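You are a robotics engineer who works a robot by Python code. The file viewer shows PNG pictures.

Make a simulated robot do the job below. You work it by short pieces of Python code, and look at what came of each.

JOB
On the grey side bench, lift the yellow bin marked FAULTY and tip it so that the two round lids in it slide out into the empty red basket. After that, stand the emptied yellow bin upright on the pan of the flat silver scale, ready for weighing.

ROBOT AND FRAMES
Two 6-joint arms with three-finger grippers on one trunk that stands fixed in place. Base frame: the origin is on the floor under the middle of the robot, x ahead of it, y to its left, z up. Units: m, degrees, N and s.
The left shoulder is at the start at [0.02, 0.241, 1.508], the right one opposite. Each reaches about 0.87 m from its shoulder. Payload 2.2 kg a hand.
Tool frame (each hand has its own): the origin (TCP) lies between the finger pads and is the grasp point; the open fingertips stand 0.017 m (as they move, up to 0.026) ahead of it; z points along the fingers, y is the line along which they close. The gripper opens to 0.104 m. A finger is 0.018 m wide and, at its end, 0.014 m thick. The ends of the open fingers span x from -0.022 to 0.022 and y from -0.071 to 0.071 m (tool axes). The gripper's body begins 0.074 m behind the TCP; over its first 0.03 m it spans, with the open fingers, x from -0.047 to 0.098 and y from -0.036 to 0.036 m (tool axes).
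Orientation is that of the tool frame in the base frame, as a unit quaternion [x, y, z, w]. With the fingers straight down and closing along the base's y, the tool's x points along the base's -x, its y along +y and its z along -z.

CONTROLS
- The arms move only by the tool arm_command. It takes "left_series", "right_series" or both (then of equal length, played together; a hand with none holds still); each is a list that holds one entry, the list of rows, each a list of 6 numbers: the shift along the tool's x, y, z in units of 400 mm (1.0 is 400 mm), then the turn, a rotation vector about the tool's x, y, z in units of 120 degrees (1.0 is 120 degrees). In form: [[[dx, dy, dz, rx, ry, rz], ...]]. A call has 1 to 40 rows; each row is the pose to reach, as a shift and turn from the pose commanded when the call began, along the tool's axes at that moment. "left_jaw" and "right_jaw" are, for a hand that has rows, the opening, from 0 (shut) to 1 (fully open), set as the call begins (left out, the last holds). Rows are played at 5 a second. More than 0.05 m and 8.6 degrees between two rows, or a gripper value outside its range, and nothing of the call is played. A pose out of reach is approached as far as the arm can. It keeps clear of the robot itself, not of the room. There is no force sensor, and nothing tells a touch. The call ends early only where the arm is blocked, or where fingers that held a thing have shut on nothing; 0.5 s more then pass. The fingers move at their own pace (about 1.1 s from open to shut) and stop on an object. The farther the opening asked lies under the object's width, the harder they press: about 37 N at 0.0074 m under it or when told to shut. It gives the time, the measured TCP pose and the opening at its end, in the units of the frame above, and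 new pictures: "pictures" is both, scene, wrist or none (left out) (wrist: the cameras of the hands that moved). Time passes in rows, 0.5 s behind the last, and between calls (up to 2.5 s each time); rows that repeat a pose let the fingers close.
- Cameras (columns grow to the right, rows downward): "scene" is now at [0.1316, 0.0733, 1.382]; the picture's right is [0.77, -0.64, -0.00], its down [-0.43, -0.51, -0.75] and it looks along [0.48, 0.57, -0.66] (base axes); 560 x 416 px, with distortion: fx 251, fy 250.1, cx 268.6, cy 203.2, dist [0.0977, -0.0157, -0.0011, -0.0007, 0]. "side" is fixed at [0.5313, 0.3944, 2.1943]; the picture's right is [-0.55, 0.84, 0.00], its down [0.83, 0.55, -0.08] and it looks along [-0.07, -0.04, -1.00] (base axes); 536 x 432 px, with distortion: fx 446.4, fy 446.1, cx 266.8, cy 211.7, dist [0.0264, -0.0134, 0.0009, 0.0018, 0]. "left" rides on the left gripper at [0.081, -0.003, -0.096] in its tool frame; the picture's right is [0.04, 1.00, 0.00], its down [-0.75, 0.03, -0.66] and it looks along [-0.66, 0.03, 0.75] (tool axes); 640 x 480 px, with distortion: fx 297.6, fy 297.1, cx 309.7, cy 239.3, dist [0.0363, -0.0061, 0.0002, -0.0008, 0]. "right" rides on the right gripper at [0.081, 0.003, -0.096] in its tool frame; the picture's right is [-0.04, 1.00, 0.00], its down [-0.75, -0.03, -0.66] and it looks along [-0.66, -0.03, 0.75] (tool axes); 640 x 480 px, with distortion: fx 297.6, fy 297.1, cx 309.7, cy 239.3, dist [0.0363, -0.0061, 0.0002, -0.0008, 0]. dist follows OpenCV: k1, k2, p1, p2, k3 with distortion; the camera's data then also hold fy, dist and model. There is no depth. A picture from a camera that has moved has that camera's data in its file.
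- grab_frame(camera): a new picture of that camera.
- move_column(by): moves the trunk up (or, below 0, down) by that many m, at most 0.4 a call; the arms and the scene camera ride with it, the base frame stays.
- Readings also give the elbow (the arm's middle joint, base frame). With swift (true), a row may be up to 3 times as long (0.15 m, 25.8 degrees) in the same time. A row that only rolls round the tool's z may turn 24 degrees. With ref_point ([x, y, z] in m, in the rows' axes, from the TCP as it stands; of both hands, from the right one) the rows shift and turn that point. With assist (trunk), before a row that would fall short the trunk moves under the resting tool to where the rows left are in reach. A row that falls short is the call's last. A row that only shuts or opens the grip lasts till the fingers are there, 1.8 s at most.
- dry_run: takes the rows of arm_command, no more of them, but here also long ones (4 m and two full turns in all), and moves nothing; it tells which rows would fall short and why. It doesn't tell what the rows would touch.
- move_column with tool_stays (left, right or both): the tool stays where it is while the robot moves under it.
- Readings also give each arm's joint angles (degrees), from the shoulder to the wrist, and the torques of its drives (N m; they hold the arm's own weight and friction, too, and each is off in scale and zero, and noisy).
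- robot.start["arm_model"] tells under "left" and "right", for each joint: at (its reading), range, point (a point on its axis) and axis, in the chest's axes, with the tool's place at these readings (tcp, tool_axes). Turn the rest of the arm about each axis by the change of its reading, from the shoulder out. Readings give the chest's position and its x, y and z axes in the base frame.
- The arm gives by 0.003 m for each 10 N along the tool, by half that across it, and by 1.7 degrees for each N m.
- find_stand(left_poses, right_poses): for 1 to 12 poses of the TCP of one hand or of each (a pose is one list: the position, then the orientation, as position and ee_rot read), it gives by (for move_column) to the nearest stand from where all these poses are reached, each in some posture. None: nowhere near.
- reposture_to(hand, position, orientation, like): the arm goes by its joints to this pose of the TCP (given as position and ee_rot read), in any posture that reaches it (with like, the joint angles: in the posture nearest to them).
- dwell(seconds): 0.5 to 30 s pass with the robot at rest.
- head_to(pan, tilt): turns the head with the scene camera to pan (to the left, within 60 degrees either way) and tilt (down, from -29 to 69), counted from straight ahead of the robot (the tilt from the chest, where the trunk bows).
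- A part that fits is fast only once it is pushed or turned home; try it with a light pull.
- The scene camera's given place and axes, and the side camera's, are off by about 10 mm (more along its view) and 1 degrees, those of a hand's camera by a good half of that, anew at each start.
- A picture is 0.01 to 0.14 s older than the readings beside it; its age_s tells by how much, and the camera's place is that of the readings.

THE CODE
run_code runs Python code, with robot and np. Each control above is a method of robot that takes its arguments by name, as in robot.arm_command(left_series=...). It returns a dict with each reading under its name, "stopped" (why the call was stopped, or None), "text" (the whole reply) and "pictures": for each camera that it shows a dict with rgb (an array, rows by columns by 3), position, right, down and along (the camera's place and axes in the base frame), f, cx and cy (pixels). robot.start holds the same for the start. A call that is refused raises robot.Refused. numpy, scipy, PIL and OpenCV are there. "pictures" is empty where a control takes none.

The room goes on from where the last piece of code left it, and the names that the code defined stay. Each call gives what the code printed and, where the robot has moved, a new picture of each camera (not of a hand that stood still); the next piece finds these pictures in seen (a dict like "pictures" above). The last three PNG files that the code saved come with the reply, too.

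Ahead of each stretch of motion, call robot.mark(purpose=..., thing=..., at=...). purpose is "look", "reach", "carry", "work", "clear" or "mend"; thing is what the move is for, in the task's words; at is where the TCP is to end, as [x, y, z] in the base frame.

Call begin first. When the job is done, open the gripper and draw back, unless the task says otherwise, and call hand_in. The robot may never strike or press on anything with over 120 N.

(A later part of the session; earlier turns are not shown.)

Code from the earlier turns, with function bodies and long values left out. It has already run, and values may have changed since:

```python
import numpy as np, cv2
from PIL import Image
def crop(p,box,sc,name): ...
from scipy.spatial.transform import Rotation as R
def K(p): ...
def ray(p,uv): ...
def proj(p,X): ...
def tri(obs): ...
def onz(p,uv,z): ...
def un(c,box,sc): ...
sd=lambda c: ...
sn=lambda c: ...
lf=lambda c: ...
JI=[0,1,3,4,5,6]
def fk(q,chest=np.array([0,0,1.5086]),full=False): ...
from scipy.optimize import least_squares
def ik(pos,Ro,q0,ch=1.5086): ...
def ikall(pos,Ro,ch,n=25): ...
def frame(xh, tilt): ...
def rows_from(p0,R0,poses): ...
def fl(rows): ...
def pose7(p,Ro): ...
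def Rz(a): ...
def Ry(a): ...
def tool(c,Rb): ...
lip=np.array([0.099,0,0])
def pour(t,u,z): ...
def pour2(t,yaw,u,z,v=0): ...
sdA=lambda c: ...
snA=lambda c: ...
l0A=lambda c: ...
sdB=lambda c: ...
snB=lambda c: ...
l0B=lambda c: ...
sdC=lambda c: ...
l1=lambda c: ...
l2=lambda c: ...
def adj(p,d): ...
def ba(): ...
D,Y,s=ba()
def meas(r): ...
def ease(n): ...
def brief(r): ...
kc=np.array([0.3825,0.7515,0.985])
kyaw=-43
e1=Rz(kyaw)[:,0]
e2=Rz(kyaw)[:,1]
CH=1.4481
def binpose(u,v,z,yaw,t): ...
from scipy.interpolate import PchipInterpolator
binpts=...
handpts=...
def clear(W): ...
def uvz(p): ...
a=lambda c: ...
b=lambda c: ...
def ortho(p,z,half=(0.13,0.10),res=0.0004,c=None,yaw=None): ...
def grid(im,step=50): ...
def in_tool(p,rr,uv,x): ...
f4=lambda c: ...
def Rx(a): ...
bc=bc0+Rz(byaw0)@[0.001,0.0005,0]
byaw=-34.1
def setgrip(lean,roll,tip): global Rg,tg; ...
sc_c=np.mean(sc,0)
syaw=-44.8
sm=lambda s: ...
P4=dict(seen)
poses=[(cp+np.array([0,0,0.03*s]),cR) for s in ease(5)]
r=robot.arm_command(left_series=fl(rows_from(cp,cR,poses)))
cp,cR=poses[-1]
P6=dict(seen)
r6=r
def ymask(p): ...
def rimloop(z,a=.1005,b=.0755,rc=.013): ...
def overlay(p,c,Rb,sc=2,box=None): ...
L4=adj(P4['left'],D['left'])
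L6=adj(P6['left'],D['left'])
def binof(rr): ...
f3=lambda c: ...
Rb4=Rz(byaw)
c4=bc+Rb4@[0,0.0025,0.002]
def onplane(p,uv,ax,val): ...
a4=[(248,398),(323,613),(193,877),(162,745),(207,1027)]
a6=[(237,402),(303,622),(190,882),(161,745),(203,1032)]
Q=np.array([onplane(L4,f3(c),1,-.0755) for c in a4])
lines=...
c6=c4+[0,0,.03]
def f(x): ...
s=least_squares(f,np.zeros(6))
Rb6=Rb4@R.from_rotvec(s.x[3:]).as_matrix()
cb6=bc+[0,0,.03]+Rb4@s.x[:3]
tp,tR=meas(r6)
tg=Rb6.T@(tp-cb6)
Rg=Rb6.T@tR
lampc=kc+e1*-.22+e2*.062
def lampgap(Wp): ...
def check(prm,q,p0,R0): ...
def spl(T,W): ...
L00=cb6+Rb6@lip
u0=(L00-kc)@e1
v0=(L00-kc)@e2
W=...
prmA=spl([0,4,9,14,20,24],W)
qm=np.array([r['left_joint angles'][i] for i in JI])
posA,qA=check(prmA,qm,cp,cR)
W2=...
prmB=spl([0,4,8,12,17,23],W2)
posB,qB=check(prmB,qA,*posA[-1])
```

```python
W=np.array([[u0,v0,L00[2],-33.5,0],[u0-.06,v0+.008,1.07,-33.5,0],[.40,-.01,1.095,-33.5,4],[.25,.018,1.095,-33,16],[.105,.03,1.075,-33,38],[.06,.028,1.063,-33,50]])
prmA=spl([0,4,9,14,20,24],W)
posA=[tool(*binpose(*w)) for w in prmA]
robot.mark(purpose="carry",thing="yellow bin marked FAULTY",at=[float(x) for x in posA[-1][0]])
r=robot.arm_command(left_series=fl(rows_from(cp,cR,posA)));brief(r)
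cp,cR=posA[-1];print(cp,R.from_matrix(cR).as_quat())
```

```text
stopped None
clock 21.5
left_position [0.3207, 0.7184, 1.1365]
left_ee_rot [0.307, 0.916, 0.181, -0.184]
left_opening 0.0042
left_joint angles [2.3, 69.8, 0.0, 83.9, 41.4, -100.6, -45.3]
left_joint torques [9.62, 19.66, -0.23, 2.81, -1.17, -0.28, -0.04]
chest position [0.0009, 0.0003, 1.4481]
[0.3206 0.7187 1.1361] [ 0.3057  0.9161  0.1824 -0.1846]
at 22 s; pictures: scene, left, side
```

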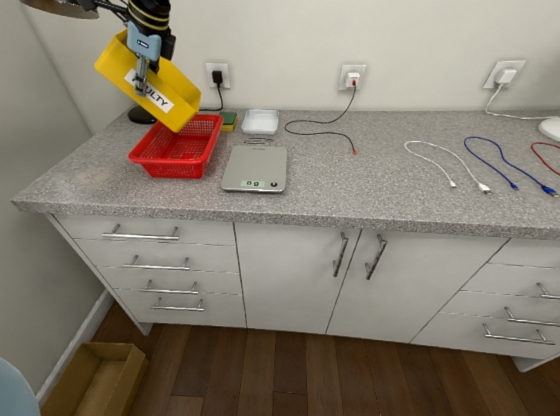

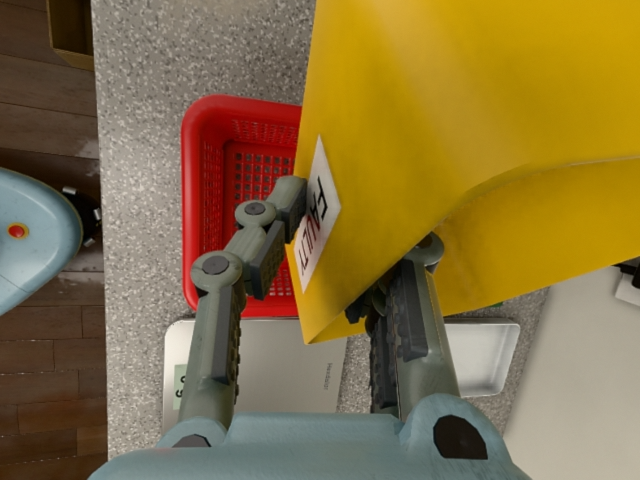

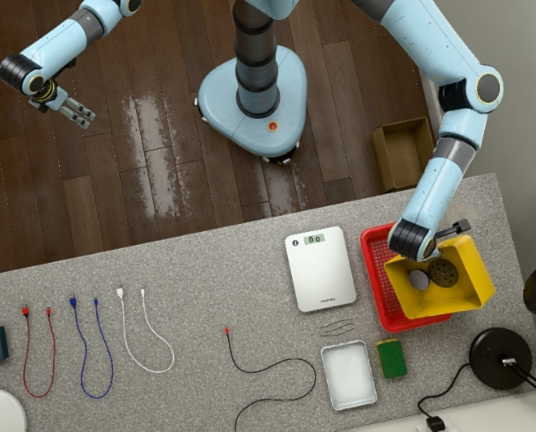

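```python
P7=dict(seen);r7=r
def ov2(p,rr,sc,box):
    im=overlay(p,*binof(rr),sc)
    loops=[(kc+rimloop(0,.097,.139,.025)@Rz(kyaw).T,(0,255,255)),(sc_c+rimloop(0,.0835,.11,.015)@Rz(syaw).T,(0,255,0)),(lampc+rimloop(0,.07,.07,.0699),(255,255,255))]
    for Wp,col in loops:
        cc=(Wp-p['position']);ok=(cc@p['along'])/np.linalg.norm(cc,axis=1)>0.55
        if ok.any():
            for u,v in proj(p,Wp[ok]):cv2.circle(im,(int((u+.5)*sc),int((v+.5)*sc)),1,col,-1)
    return Image.fromarray(im[box[1]*sc:box[3]*sc,box[0]*sc:box[2]*sc])
ov2(adj(P7['scene'],D['scene']),r,5,(10,0,300,200)).save('a.png')
ov2(adj(P7['side'],D['side']),r,5,(276,200,536,350)).save('b.png')
ov2(adj(P7['left'],D['left']),r,3,(140,70,400,440)).save('c.png')
W2=np.array([W[-1],[.024,.022,1.048,-35,61],[-.008,.015,1.029,-41,75],[-.032,.012,1.010,-46,91],[-.036,.01,1.002,-49,112],[-.033,.005,1.006,-52,130]])
prmB=spl([0,4,8,12,17,23],W2)
qm=np.array([r['left_joint angles'][i] for i in JI])
posB,qB=check(prmB,qm,cp,cR)
```

```text
[  0.056   0.027   1.061 -33.172  51.141] [   3.   68.   83.   39. -102.  -47.] 0.0 bin (0.022, 1.007) hand (0.184, 1.169) lamp 0.051 (0.003, 1.2)
[  0.046   0.026   1.058 -33.625  53.96 ] [   4.   67.   83.   35. -103.  -49.] 0.0 bin (0.022, 1.007) hand (0.181, 1.166) lamp 0.046 (0.007, 2.9)
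[  0.034   0.024   1.053 -34.266  57.549] [   5.   66.   82.   31. -105.  -52.] 0.0 bin (0.022, 1.007) hand (0.178, 1.163) lamp 0.042 (0.008, 3.6)
[  0.024   0.022   1.048 -35.     61.   ] [   5.   64.   82.   26. -107.  -54.] 0.0 bin (0.021, 1.006) hand (0.174, 1.159) lamp 0.039 (0.006, 3.5)
[  0.016   0.02    1.044 -36.104  64.22 ] [   6.   63.   82.   22. -108.  -57.] 0.0 bin (0.021, 1.006) hand (0.169, 1.154) lamp 0.038 (0.005, 3.4)
[  0.007   0.018   1.039 -37.693  67.673] [   6.   62.   82.   18. -109.  -60.] 0.0 bin (0.021, 1.006) hand (0.165, 1.15) lamp 0.033 (0.005, 3.8)
[ -0.001   0.016   1.034 -39.436  71.29 ] [   6.   60.   82.   13. -109.  -63.] 0.0 bin (0.021, 1.006) hand (0.159, 1.144) lamp 0.028 (0.004, 4.0)
[ -0.008   0.015   1.029 -41.     75.   ] [   6.   59.   81.    7. -109.  -66.] 0.0 bin (0.022, 1.007) hand (0.153, 1.138) lamp 0.025 (0.003, 4.0)
[ -0.015   0.014   1.024 -42.394  78.832] [   6.   57.   81.    2. -109.  -68.] 0.0 bin (0.022, 1.007) hand (0.147, 1.132) lamp 0.024 (0.003, 4.1)
[ -0.023   0.013   1.018 -43.771  82.82 ] [   6.   55.   80.   -5. -109.  -71.] 0.0 bin (0.024, 1.008) hand (0.139, 1.124) lamp 0.025 (0.003, 4.2)
[ -0.029   0.013   1.013 -45.012  86.897] [   6.   52.   79.  -11. -108.  -74.] 0.0 bin (0.026, 1.009) hand (0.131, 1.116) lamp 0.031 (0.002, 4.3)
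[ -0.032   0.012   1.01  -46.     91.   ] [   7.   49.   78.  -18. -108.  -77.] 0.0 bin (0.025, 1.01) hand (0.125, 1.11) lamp 0.04 (0.004, 4.2)
[ -0.033   0.012   1.008 -46.75   95.241] [   8.   46.   77.  -26. -107.  -79.] 0.0 bin (0.023, 1.008) hand (0.117, 1.102) lamp 0.053 (0.007, 4.3)
[ -0.034   0.011   1.005 -47.385  99.651] [   9.   43.   75.  -33. -107.  -81.] 0.0 bin (0.02, 1.005) hand (0.107, 1.092) lamp 0.068 (0.008, 4.5)
[ -0.035   0.011   1.004 -47.945 104.04 ] [  11.   40.   73.  -40. -106.  -83.] 0.0 bin (0.019, 1.004) hand (0.098, 1.083) lamp 0.083 (0.008, 4.4)
[ -0.036   0.01    1.002 -48.469 108.22 ] [  12.   38.   70.  -47. -104.  -84.] 0.0 bin (0.017, 1.002) hand (0.089, 1.073) lamp 0.095 (0.008, 4.2)
[ -0.036   0.01    1.002 -49.    112.   ] [  12.   36.   68.  -52. -103.  -84.] 0.0 bin (0.017, 1.002) hand (0.08, 1.065) lamp 0.107 (0.007, 3.8)
[ -0.036   0.009   1.002 -49.602 115.776] [  13.   34.   66.  -58. -103.  -84.] 0.0 bin (0.017, 1.002) hand (0.072, 1.054) lamp 0.117 (0.008, 3.8)
[ -0.035   0.008   1.003 -50.264 119.794] [  14.   32.   63.  -63. -102.  -84.] 0.0 bin (0.018, 1.003) hand (0.062, 1.041) lamp 0.127 (0.008, 4.1)
[ -0.034   0.007   1.004 -50.91  123.638] [  14.   30.   61.  -68. -101.  -83.] 0.0 bin (0.019, 1.004) hand (0.052, 1.028) lamp 0.136 (0.008, 3.9)
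[ -0.034   0.006   1.005 -51.465 126.897] [  15.   29.   58.  -72. -101.  -83.] 0.0 bin (0.02, 1.005) hand (0.044, 1.018) lamp 0.142 (0.007, 3.3)
[ -0.033   0.005   1.006 -51.854 129.155] [  15.   28.   56.  -75. -101.  -82.] 0.0 bin (0.021, 1.006) hand (0.039, 1.01) lamp 0.146 (0.005, 2.3)
[ -0.033   0.005   1.006 -52.    130.   ] [  15.   28.   56.  -76. -101.  -82.] 0.0 bin (0.021, 1.006) hand (0.037, 1.008) lamp 0.148 (0.002, 0.9)
at 22 s; pictures: a.png, b.png, c.png
```

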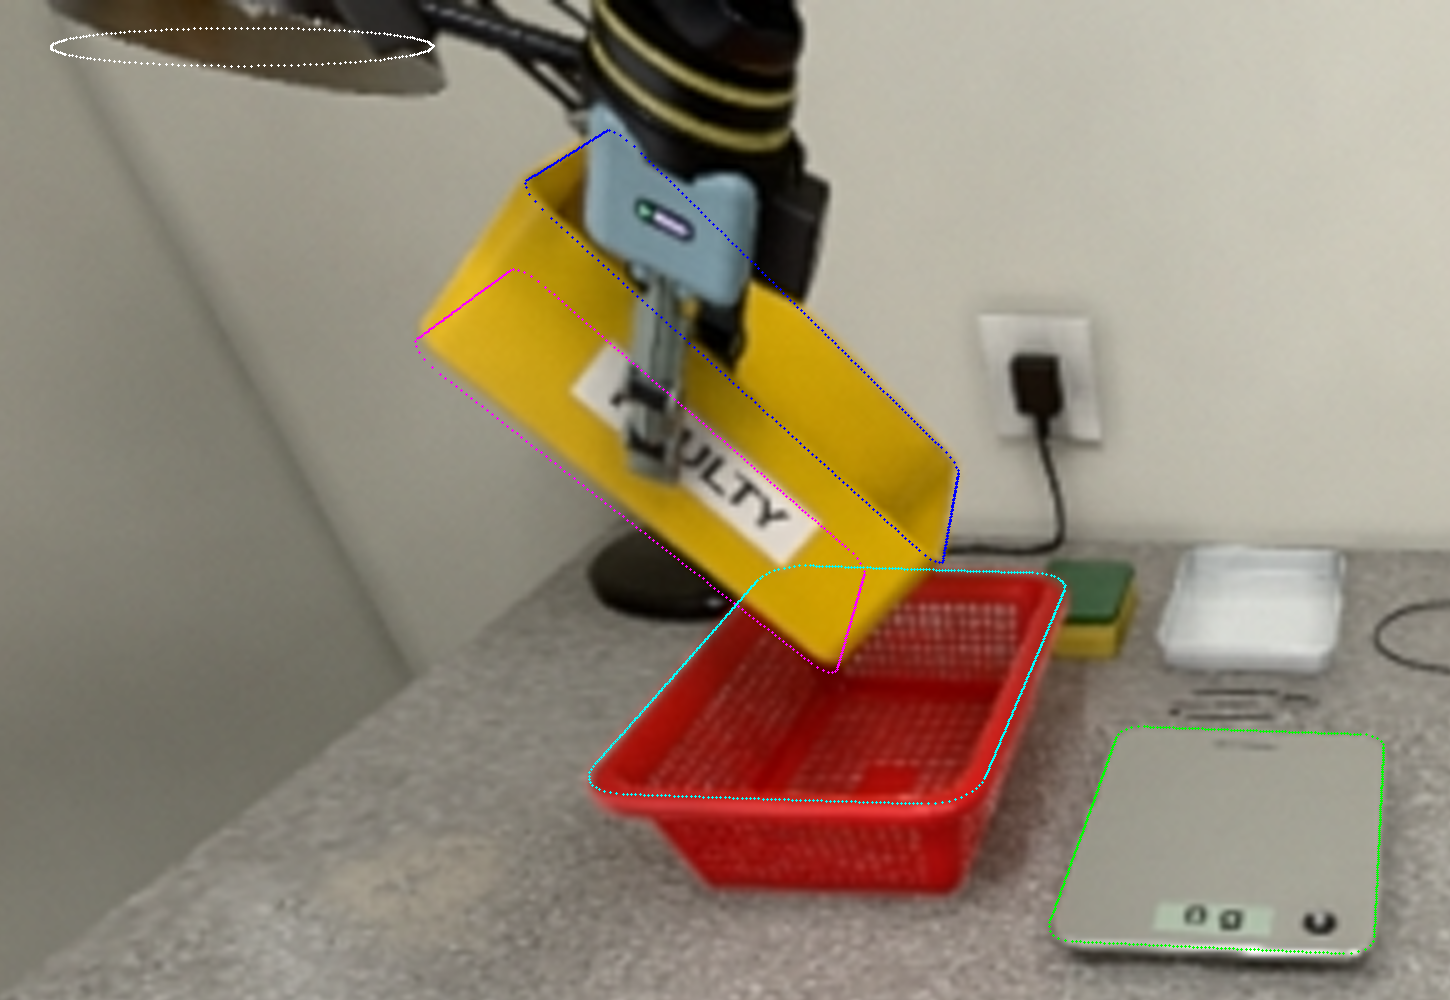

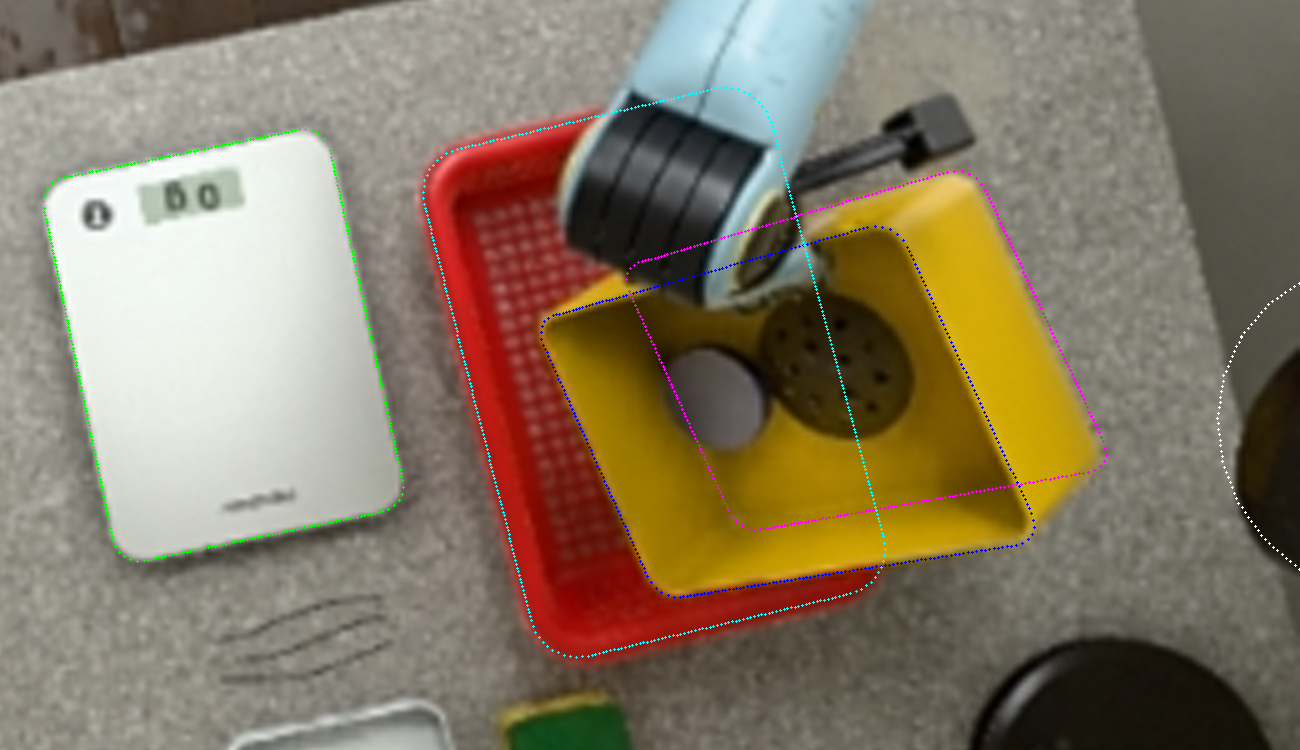

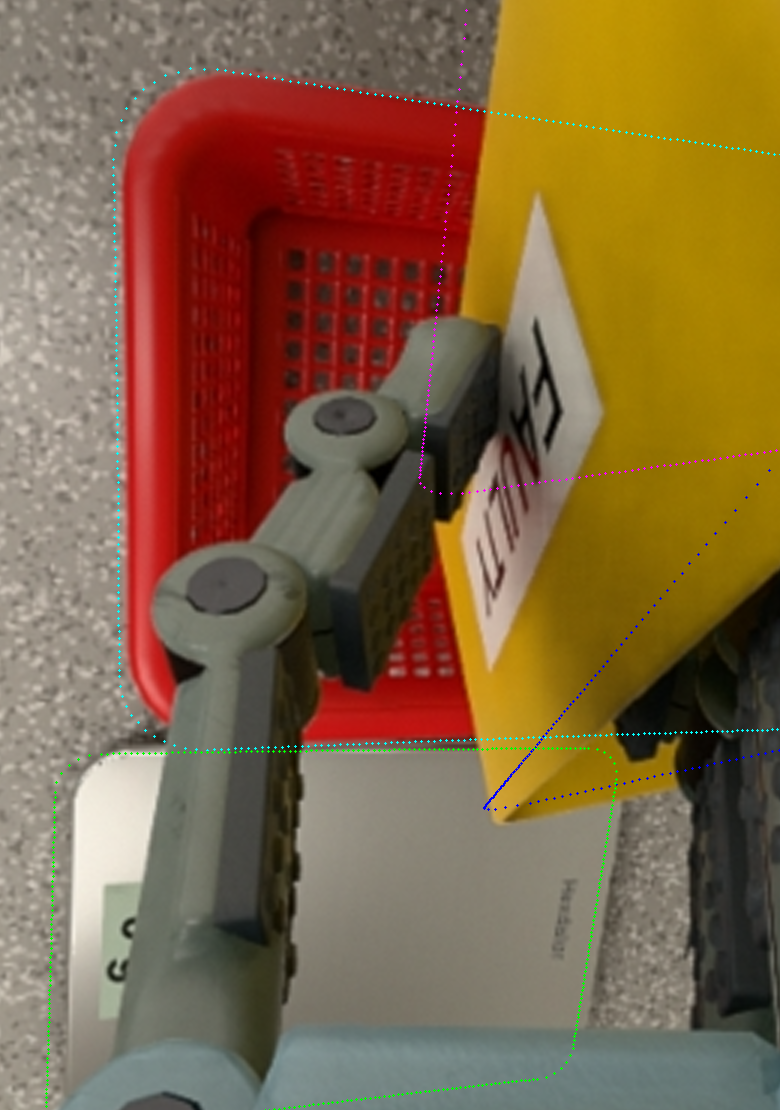

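```python
rows=fl(rows_from(cp,cR,posB))
d=robot.dry_run(left_series=rows);print(d['text'])
if 'fall short' not in d['text']:
    robot.mark(purpose="work",thing="tip the yellow bin so the two round lids slide into the red basket",at=[float(x) for x in posB[-1][0]])
    r=robot.arm_command(left_series=rows);brief(r)
    cp,cR=posB[-1];print(cp,R.from_matrix(cR).as_quat())
```

```text
every row is in reach
stopped None
clock 26.6
left_position [0.3327, 0.6845, 1.1165]
left_ee_rot [-0.355, -0.487, -0.413, 0.683]
left_opening 0.0042
left_joint angles [14.7, 28.3, 0.0, 57.5, -75.6, -101.0, -83.0]
left_joint torques [12.02, 12.34, -0.37, 6.65, -1.89, -0.36, 0.09]
chest position [0.001, 0.0, 1.4481]
[0.3338 0.6861 1.1152] [-0.3531 -0.4868 -0.4141  0.6833]
at 27 s; pictures: scene, left, side
```

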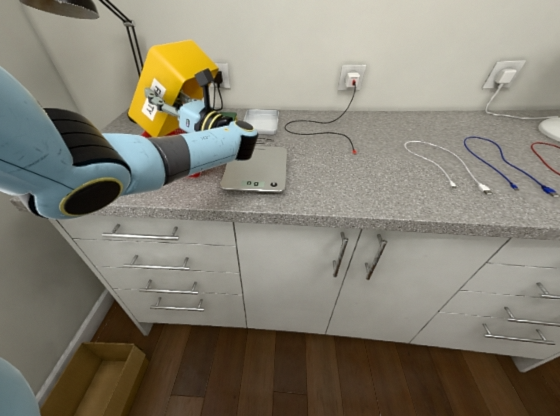

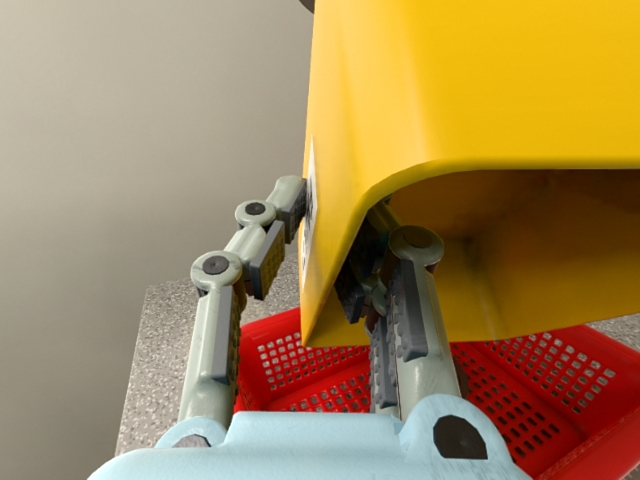

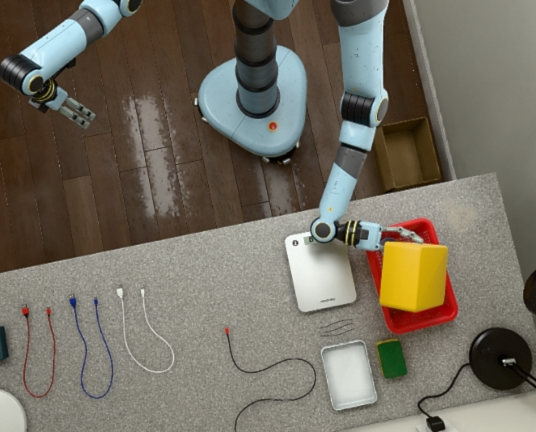

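```python
P8=dict(seen);r8=r
im=(255*(P8['left']['rgb']/255.)**0.55).astype(np.uint8)
Image.fromarray(im).crop((270,160,560,440)).resize((1160,1120),Image.BICUBIC).save('a.png')
crop(P8['scene'],(100,25,300,200),6,'b.png')
ov2(adj(P8['side'],D['side']),r,6,(290,200,480,350)).save('c.png')
```

```text
at 27 s; pictures: a.png, b.png, c.png
```

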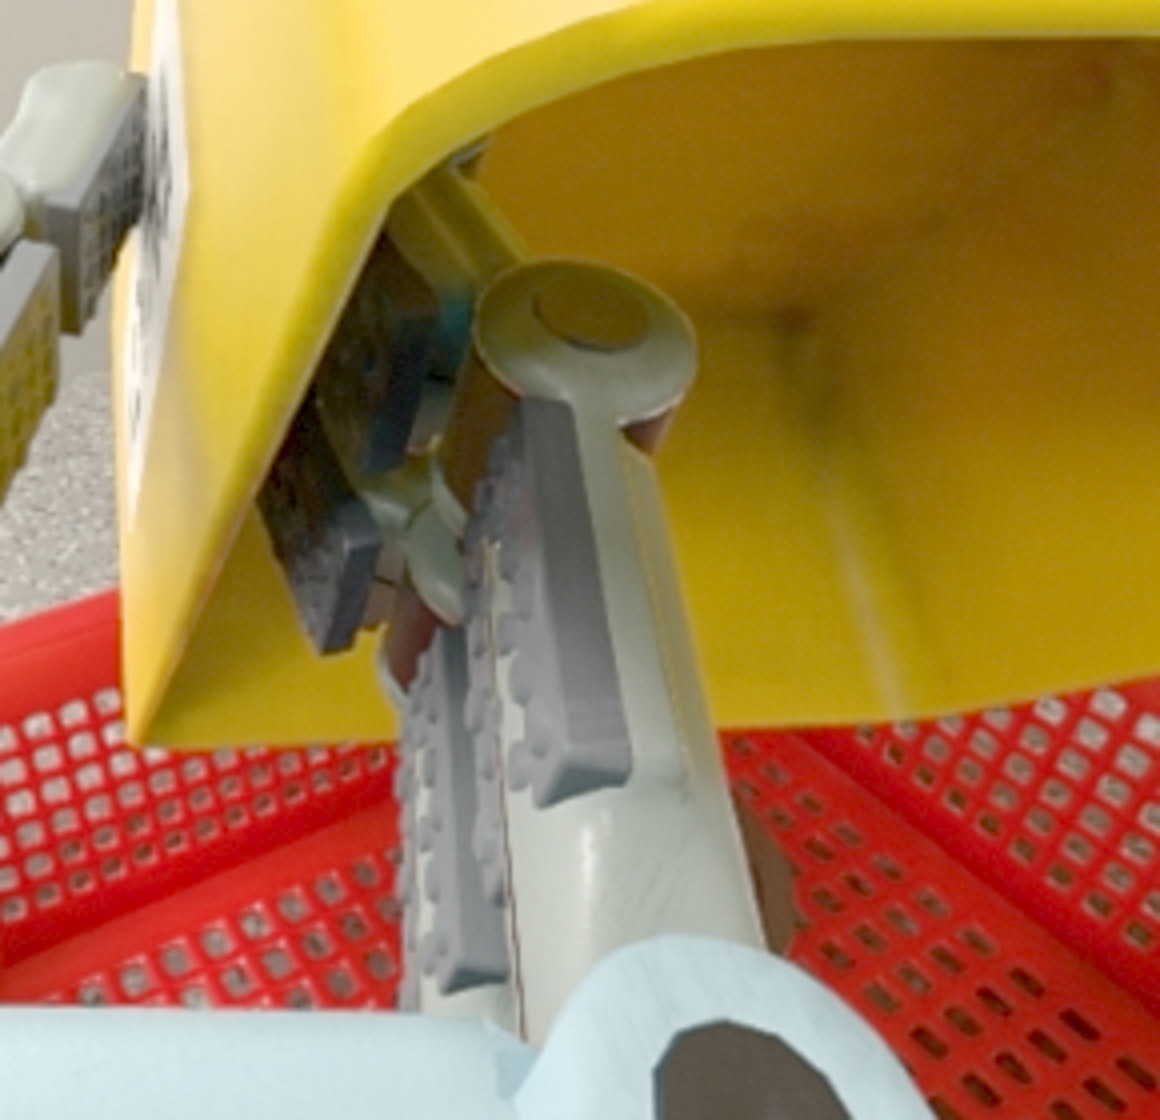

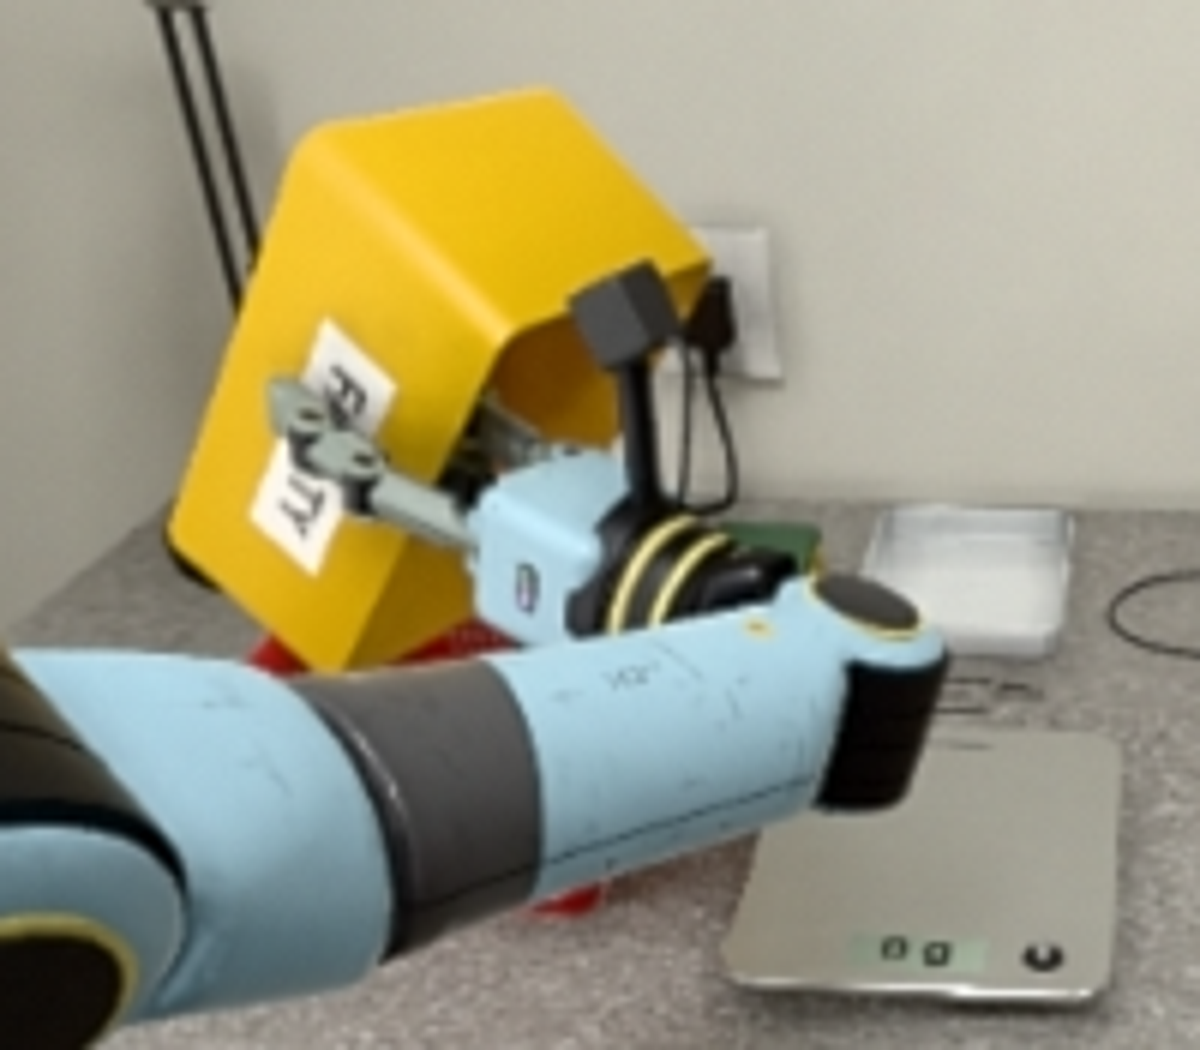

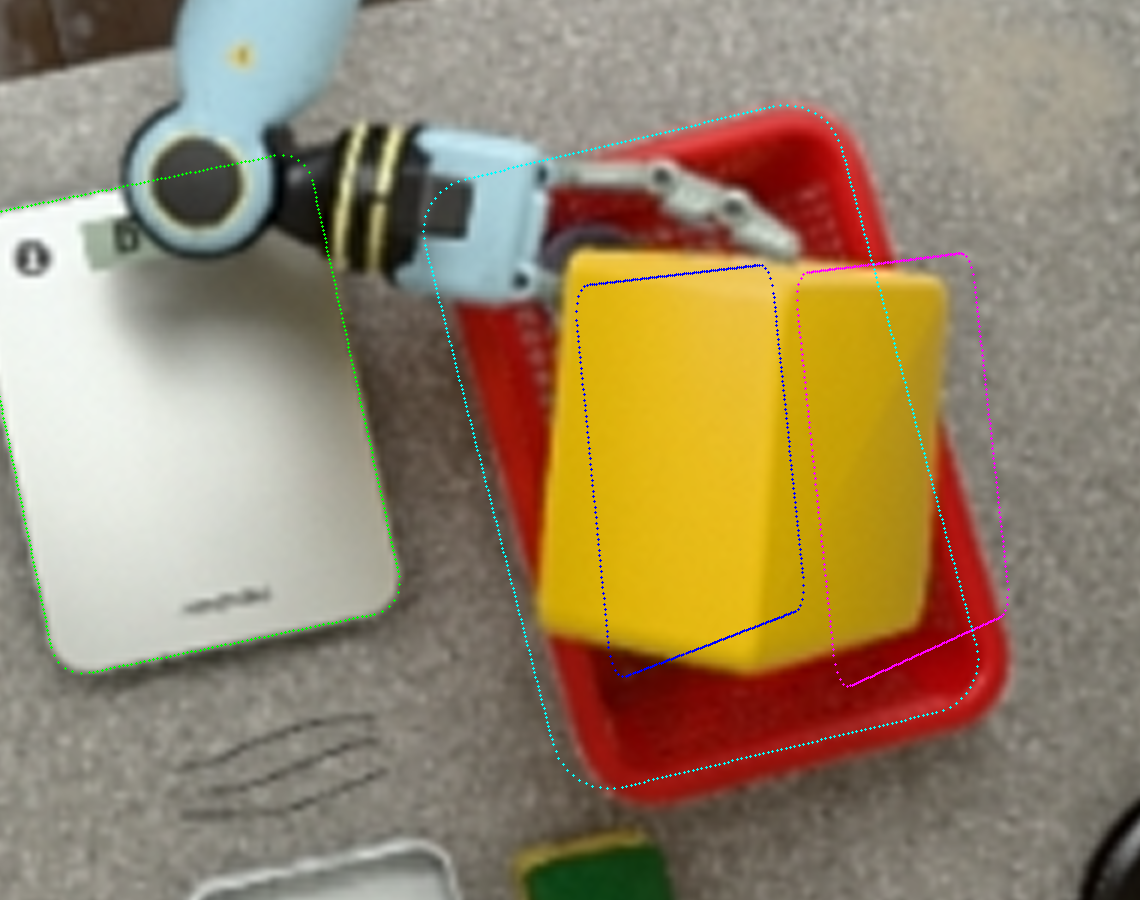

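```python
plc=sc_c+Rz(syaw)[:,1]*0.016;plc[2]=0.926+0.086
Lp=plc+Rz(syaw)@lip;up=(Lp-kc)@e1;vp=(Lp-kc)@e2;print(up,vp)
W3=np.array([W2[-1],[-.022,.008,1.016,-50,113],[.012,.012,1.028,-46,90],[.07,.012,1.056,-41,64],[.16,.002,1.085,-39,37],[.265,-.022,1.085,-42,13],[up-.005,vp+.001,1.06,syaw+.2,1.5],[up,vp,1.04,syaw,0]])
prmC=spl([0,4,8,12,16,20,23,25],W3)
qm=np.array([r['left_joint angles'][i] for i in JI])
posC,qC=check(prmC,qm,cp,cR)
```

```text
0.3151429186658045 -0.04909401533851858
[ -0.032   0.005   1.007 -51.812 128.26 ] [  15.   29.   58.  -74. -101.  -83.] 0.0 bin (0.022, 1.007) hand (0.043, 1.015) lamp 0.145 (0.004, 1.7)
[ -0.03    0.006   1.01  -51.333 123.944] [  14.   30.   62.  -69. -102.  -85.] 0.0 bin (0.025, 1.01) hand (0.058, 1.033) lamp 0.138 (0.008, 4.3)
[ -0.026   0.007   1.013 -50.688 118.405] [  13.   33.   67.  -62. -103.  -86.] 0.0 bin (0.028, 1.013) hand (0.076, 1.056) lamp 0.127 (0.01, 5.6)
[ -0.022   0.008   1.016 -50.    113.   ] [  13.   35.   71.  -55. -104.  -87.] 0.0 bin (0.031, 1.016) hand (0.092, 1.077) lamp 0.118 (0.009, 5.4)
[ -0.016   0.009   1.019 -49.208 107.801] [  12.   37.   74.  -48. -106.  -87.] 0.0 bin (0.034, 1.019) hand (0.106, 1.09) lamp 0.108 (0.006, 5.3)
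[ -0.008   0.01    1.021 -48.222 102.107] [  13.   40.   76.  -40. -108.  -86.] 0.0 bin (0.036, 1.021) hand (0.119, 1.104) lamp 0.099 (0.005, 5.8)
[  0.001   0.012   1.024 -47.125  96.11 ] [  13.   42.   78.  -33. -110.  -84.] 0.0 bin (0.039, 1.024) hand (0.132, 1.117) lamp 0.089 (0.003, 6.1)
[  0.012   0.012   1.028 -46.     90.   ] [  13.   45.   80.  -24. -111.  -81.] 0.0 bin (0.043, 1.028) hand (0.144, 1.129) lamp 0.079 (0.002, 6.2)
[  0.024   0.012   1.033 -44.728  83.747] [  13.   48.   81.  -15. -113.  -78.] 0.0 bin (0.039, 1.024) hand (0.153, 1.138) lamp 0.068 (0.002, 6.4)
[  0.038   0.012   1.041 -43.302  77.26 ] [  13.   51.   83.   -5. -114.  -73.] 0.0 bin (0.037, 1.022) hand (0.164, 1.149) lamp 0.061 (0.004, 6.6)
[  0.053   0.012   1.048 -41.975  70.644] [  12.   54.   84.    5. -114.  -68.] 0.0 bin (0.035, 1.02) hand (0.174, 1.159) lamp 0.057 (0.005, 6.7)
[  0.07    0.012   1.056 -41.     64.   ] [  11.   58.   86.   15. -112.  -62.] 0.0 bin (0.033, 1.018) hand (0.182, 1.167) lamp 0.06 (0.007, 6.7)
[  0.089   0.011   1.065 -40.286  57.247] [   9.   61.   87.   25. -110.  -56.] 0.0 bin (0.033, 1.018) hand (0.189, 1.174) lamp 0.069 (0.01, 6.8)
[  0.112   0.009   1.074 -39.643  50.365] [   7.   65.   89.   35. -106.  -50.] 0.0 bin (0.034, 1.019) hand (0.196, 1.181) lamp 0.083 (0.014, 6.9)
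[  0.136   0.006   1.082 -39.179  43.551] [   4.   68.   91.   44. -100.  -44.] 0.0 bin (0.034, 1.019) hand (0.2, 1.185) lamp 0.103 (0.018, 6.8)
[  0.16    0.002   1.085 -39.     37.   ] [  0.  71.  92.  51. -93. -40.] 0.0 bin (0.031, 1.016) hand (0.199, 1.183) lamp 0.129 (0.021, 6.6)
[  0.186  -0.002   1.085 -39.317  30.544] [ -2.  72.  93.  56. -86. -37.] 0.0 bin (0.042, 1.011) hand (0.194, 1.176) lamp 0.158 (0.025, 6.5)
[  0.215  -0.008   1.085 -40.097  24.138] [ -4.  71.  94.  59. -80. -35.] 0.0 bin (0.052, 1.007) hand (0.186, 1.169) lamp 0.186 (0.028, 6.5)
[  0.243  -0.015   1.085 -41.077  18.163] [ -5.  70.  94.  61. -74. -35.] 0.0 bin (0.053, 1.003) hand (0.164, 1.148) lamp 0.201 (0.028, 6.1)
[  0.265  -0.022   1.085 -42.     13.   ] [ -5.  68.  95.  62. -70. -36.] 0.0 bin (0.05, 1.001) hand (0.144, 1.127) lamp 0.218 (0.024, 5.2)
[  0.284  -0.032   1.081 -42.995   8.228] [ -6.  66.  95.  63. -65. -37.] 0.0 bin (0.035, 0.995) hand (0.121, 1.104) lamp 0.237 (0.025, 4.9)
[  0.301  -0.043   1.071 -44.03    3.986] [ -7.  62.  94.  63. -61. -39.] 0.0 bin (0.014, 0.985) hand (0.097, 1.076) lamp 0.26 (0.026, 4.4)
[  0.31   -0.048   1.06  -44.6     1.5  ] [ -7.  59.  93.  63. -59. -41.] 0.0 bin (0.008, 0.974) hand (0.079, 1.056) lamp 0.277 (0.019, 2.6)
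[  0.314  -0.049   1.048 -44.743   0.45 ] [ -6.  56.  91.  62. -58. -43.] 0.0 bin (0.013, 0.962) hand (0.063, 1.039) lamp 0.287 (0.015, 1.1)
[  0.315  -0.049   1.04  -44.8     0.   ] [ -5.  55.  90.  61. -58. -45.] 0.0 bin (0.015, 0.954) hand (0.054, 1.03) lamp 0.293 (0.009, 0.5)
at 27 s; pictures: none, as the robot has not moved
```

```python
W3=np.array([W2[-1],[-.024,.010,1.015,-51,113],[.005,.02,1.026,-49,90],[.065,.022,1.054,-45,64],[.165,.010,1.085,-43,37],[.275,-.02,1.086,-43.5,13],[up-.002,vp+.002,1.066,syaw+.1,1.5],[up,vp,1.042,syaw,0]])
prmC=spl([0,4,8,12,16,20,23,26],W3)
import io,contextlib
buf=io.StringIO()
with contextlib.redirect_stdout(buf): posC,qC=check(prmC,qm,cp,cR)
print('\n'.join(buf.getvalue().splitlines()[5:]))
rows=fl(rows_from(cp,cR,posC))
d=robot.dry_run(left_series=rows);print(d['text'])
if 'fall short' not in d['text']:
    robot.mark(purpose="carry",thing="emptied yellow bin to the pan of the silver scale",at=[float(x) for x in tool(plc,Rz(syaw))[0]])
    r=robot.arm_command(left_series=rows);brief(r)
    cp,cR=posC[-1];print(cp,R.from_matrix(cR).as_quat())
```

```text
[ -0.013   0.015   1.02  -50.167 102.107] [  11.   41.   76.  -39. -106.  -85.] 0.0 bin (0.035, 1.02) hand (0.117, 1.102) lamp 0.095 (0.007, 5.7)
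[ -0.004   0.018   1.023 -49.625  96.11 ] [  11.   44.   78.  -30. -107.  -84.] 0.0 bin (0.038, 1.023) hand (0.13, 1.115) lamp 0.084 (0.006, 6.0)
[  0.005   0.02    1.026 -49.     90.   ] [  11.   47.   80.  -21. -108.  -81.] 0.0 bin (0.041, 1.026) hand (0.142, 1.127) lamp 0.072 (0.004, 6.1)
[  0.016   0.021   1.031 -48.125  83.747] [  11.   50.   81.  -12. -109.  -78.] 0.0 bin (0.037, 1.022) hand (0.151, 1.136) lamp 0.062 (0.002, 6.3)
[  0.031   0.021   1.038 -47.     77.26 ] [  11.   54.   83.   -3. -109.  -74.] 0.0 bin (0.034, 1.019) hand (0.162, 1.147) lamp 0.056 (0.003, 6.6)
[  0.047   0.022   1.046 -45.875  70.644] [  10.   57.   83.    7. -109.  -70.] 0.0 bin (0.033, 1.018) hand (0.172, 1.157) lamp 0.055 (0.006, 6.7)
[  0.065   0.022   1.054 -45.     64.   ] [  10.   60.   84.   17. -107.  -65.] 0.0 bin (0.031, 1.016) hand (0.18, 1.165) lamp 0.059 (0.008, 6.7)
[  0.086   0.021   1.063 -44.313  57.247] [   9.   63.   85.   26. -105.  -60.] 0.0 bin (0.031, 1.016) hand (0.188, 1.173) lamp 0.07 (0.012, 6.8)
[  0.111   0.018   1.073 -43.667  50.365] [   7.   65.   87.   35. -102.  -55.] 0.0 bin (0.033, 1.018) hand (0.195, 1.18) lamp 0.087 (0.017, 6.9)
[  0.138   0.014   1.081 -43.188  43.551] [  5.  68.  88.  43. -98. -51.] 0.0 bin (0.034, 1.019) hand (0.199, 1.184) lamp 0.108 (0.02, 6.8)
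[  0.165   0.01    1.085 -43.     37.   ] [  3.  69.  89.  49. -92. -47.] 0.0 bin (0.034, 1.016) hand (0.198, 1.183) lamp 0.136 (0.023, 6.6)
[  0.194   0.004   1.085 -43.041  30.544] [  2.  69.  90.  54. -87. -44.] 0.0 bin (0.048, 1.011) hand (0.194, 1.177) lamp 0.165 (0.027, 6.5)
[  0.225  -0.003   1.086 -43.152  24.138] [  1.  68.  91.  56. -82. -42.] 0.0 bin (0.057, 1.007) hand (0.187, 1.17) lamp 0.181 (0.031, 6.4)
[  0.253  -0.011   1.086 -43.312  18.163] [ -0.  66.  92.  58. -77. -40.] 0.0 bin (0.058, 1.004) hand (0.164, 1.149) lamp 0.201 (0.03, 6.0)
[  0.275  -0.02    1.086 -43.5    13.   ] [ -2.  65.  93.  60. -73. -39.] 0.0 bin (0.052, 1.002) hand (0.144, 1.128) lamp 0.22 (0.025, 5.2)
[  0.292  -0.03    1.082 -43.884   8.158] [ -4.  63.  94.  62. -67. -39.] 0.0 bin (0.038, 0.997) hand (0.122, 1.105) lamp 0.24 (0.024, 4.9)
[  0.306  -0.041   1.074 -44.405   3.846] [ -5.  61.  94.  63. -62. -39.] 0.0 bin (0.017, 0.989) hand (0.099, 1.08) lamp 0.262 (0.025, 4.3)
[  0.313  -0.047   1.066 -44.7     1.5  ] [ -6.  59.  93.  63. -60. -41.] 0.0 bin (0.011, 0.98) hand (0.083, 1.062) lamp 0.275 (0.016, 2.4)
[  0.314  -0.048   1.057 -44.753   0.718] [ -6.  58.  92.  62. -59. -42.] 0.0 bin (0.013, 0.971) hand (0.072, 1.049) lamp 0.282 (0.011, 0.8)
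[  0.315  -0.049   1.047 -44.788   0.192] [ -6.  56.  91.  62. -58. -44.] 0.0 bin (0.014, 0.961) hand (0.061, 1.037) lamp 0.289 (0.011, 0.5)
[  0.315  -0.049   1.042 -44.8     0.   ] [ -6.  55.  90.  62. -58. -44.] 0.0 bin (0.015, 0.956) hand (0.056, 1.032) lamp 0.292 (0.005, 0.2)
every row is in reach
stopped None
clock 32.3
left_position [0.4393, 0.531, 1.0143]
left_ee_rot [0.35, 0.907, 0.04, 0.233]
left_opening 0.0042
left_joint angles [-6.0, 55.9, 0.0, 90.3, 61.9, -57.3, -43.9]
left_joint torques [8.77, 15.08, -0.2, 5.47, 0.08, 0.93, -0.11]
chest position [0.0011, 0.0, 1.4481]
[0.4398 0.5289 1.0139] [0.3499 0.9065 0.0391 0.233 ]
at 32 s; pictures: scene, left, side
```

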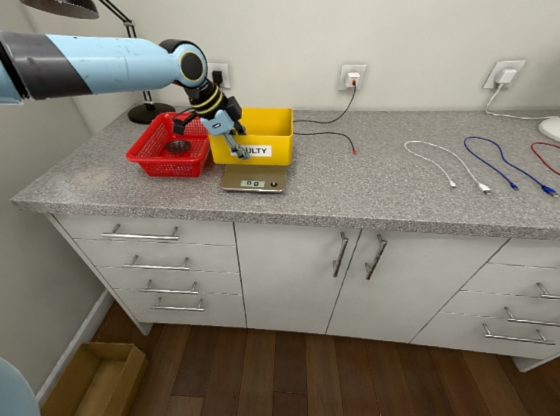

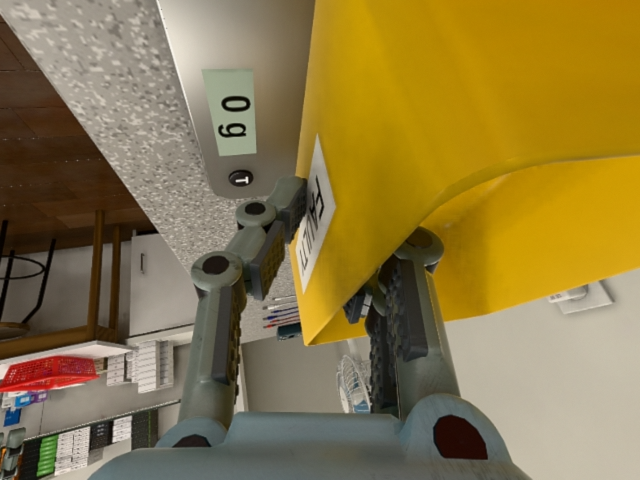

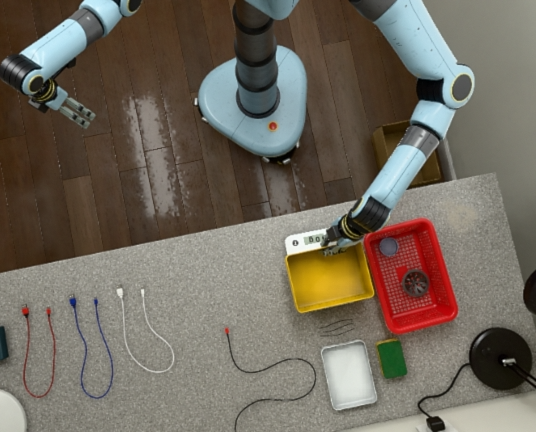

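```python
P9=dict(seen);r9=r
crop(P9['left'],(240,0,640,380),3,'a.png')
ov2(adj(P9['scene'],D['scene']),r,6,(110,80,320,205)).save('b.png')
ov2(adj(P9['side'],D['side']),r,6,(270,200,480,350)).save('c.png')
```

```text
at 32 s; pictures: a.png, b.png, c.png
```

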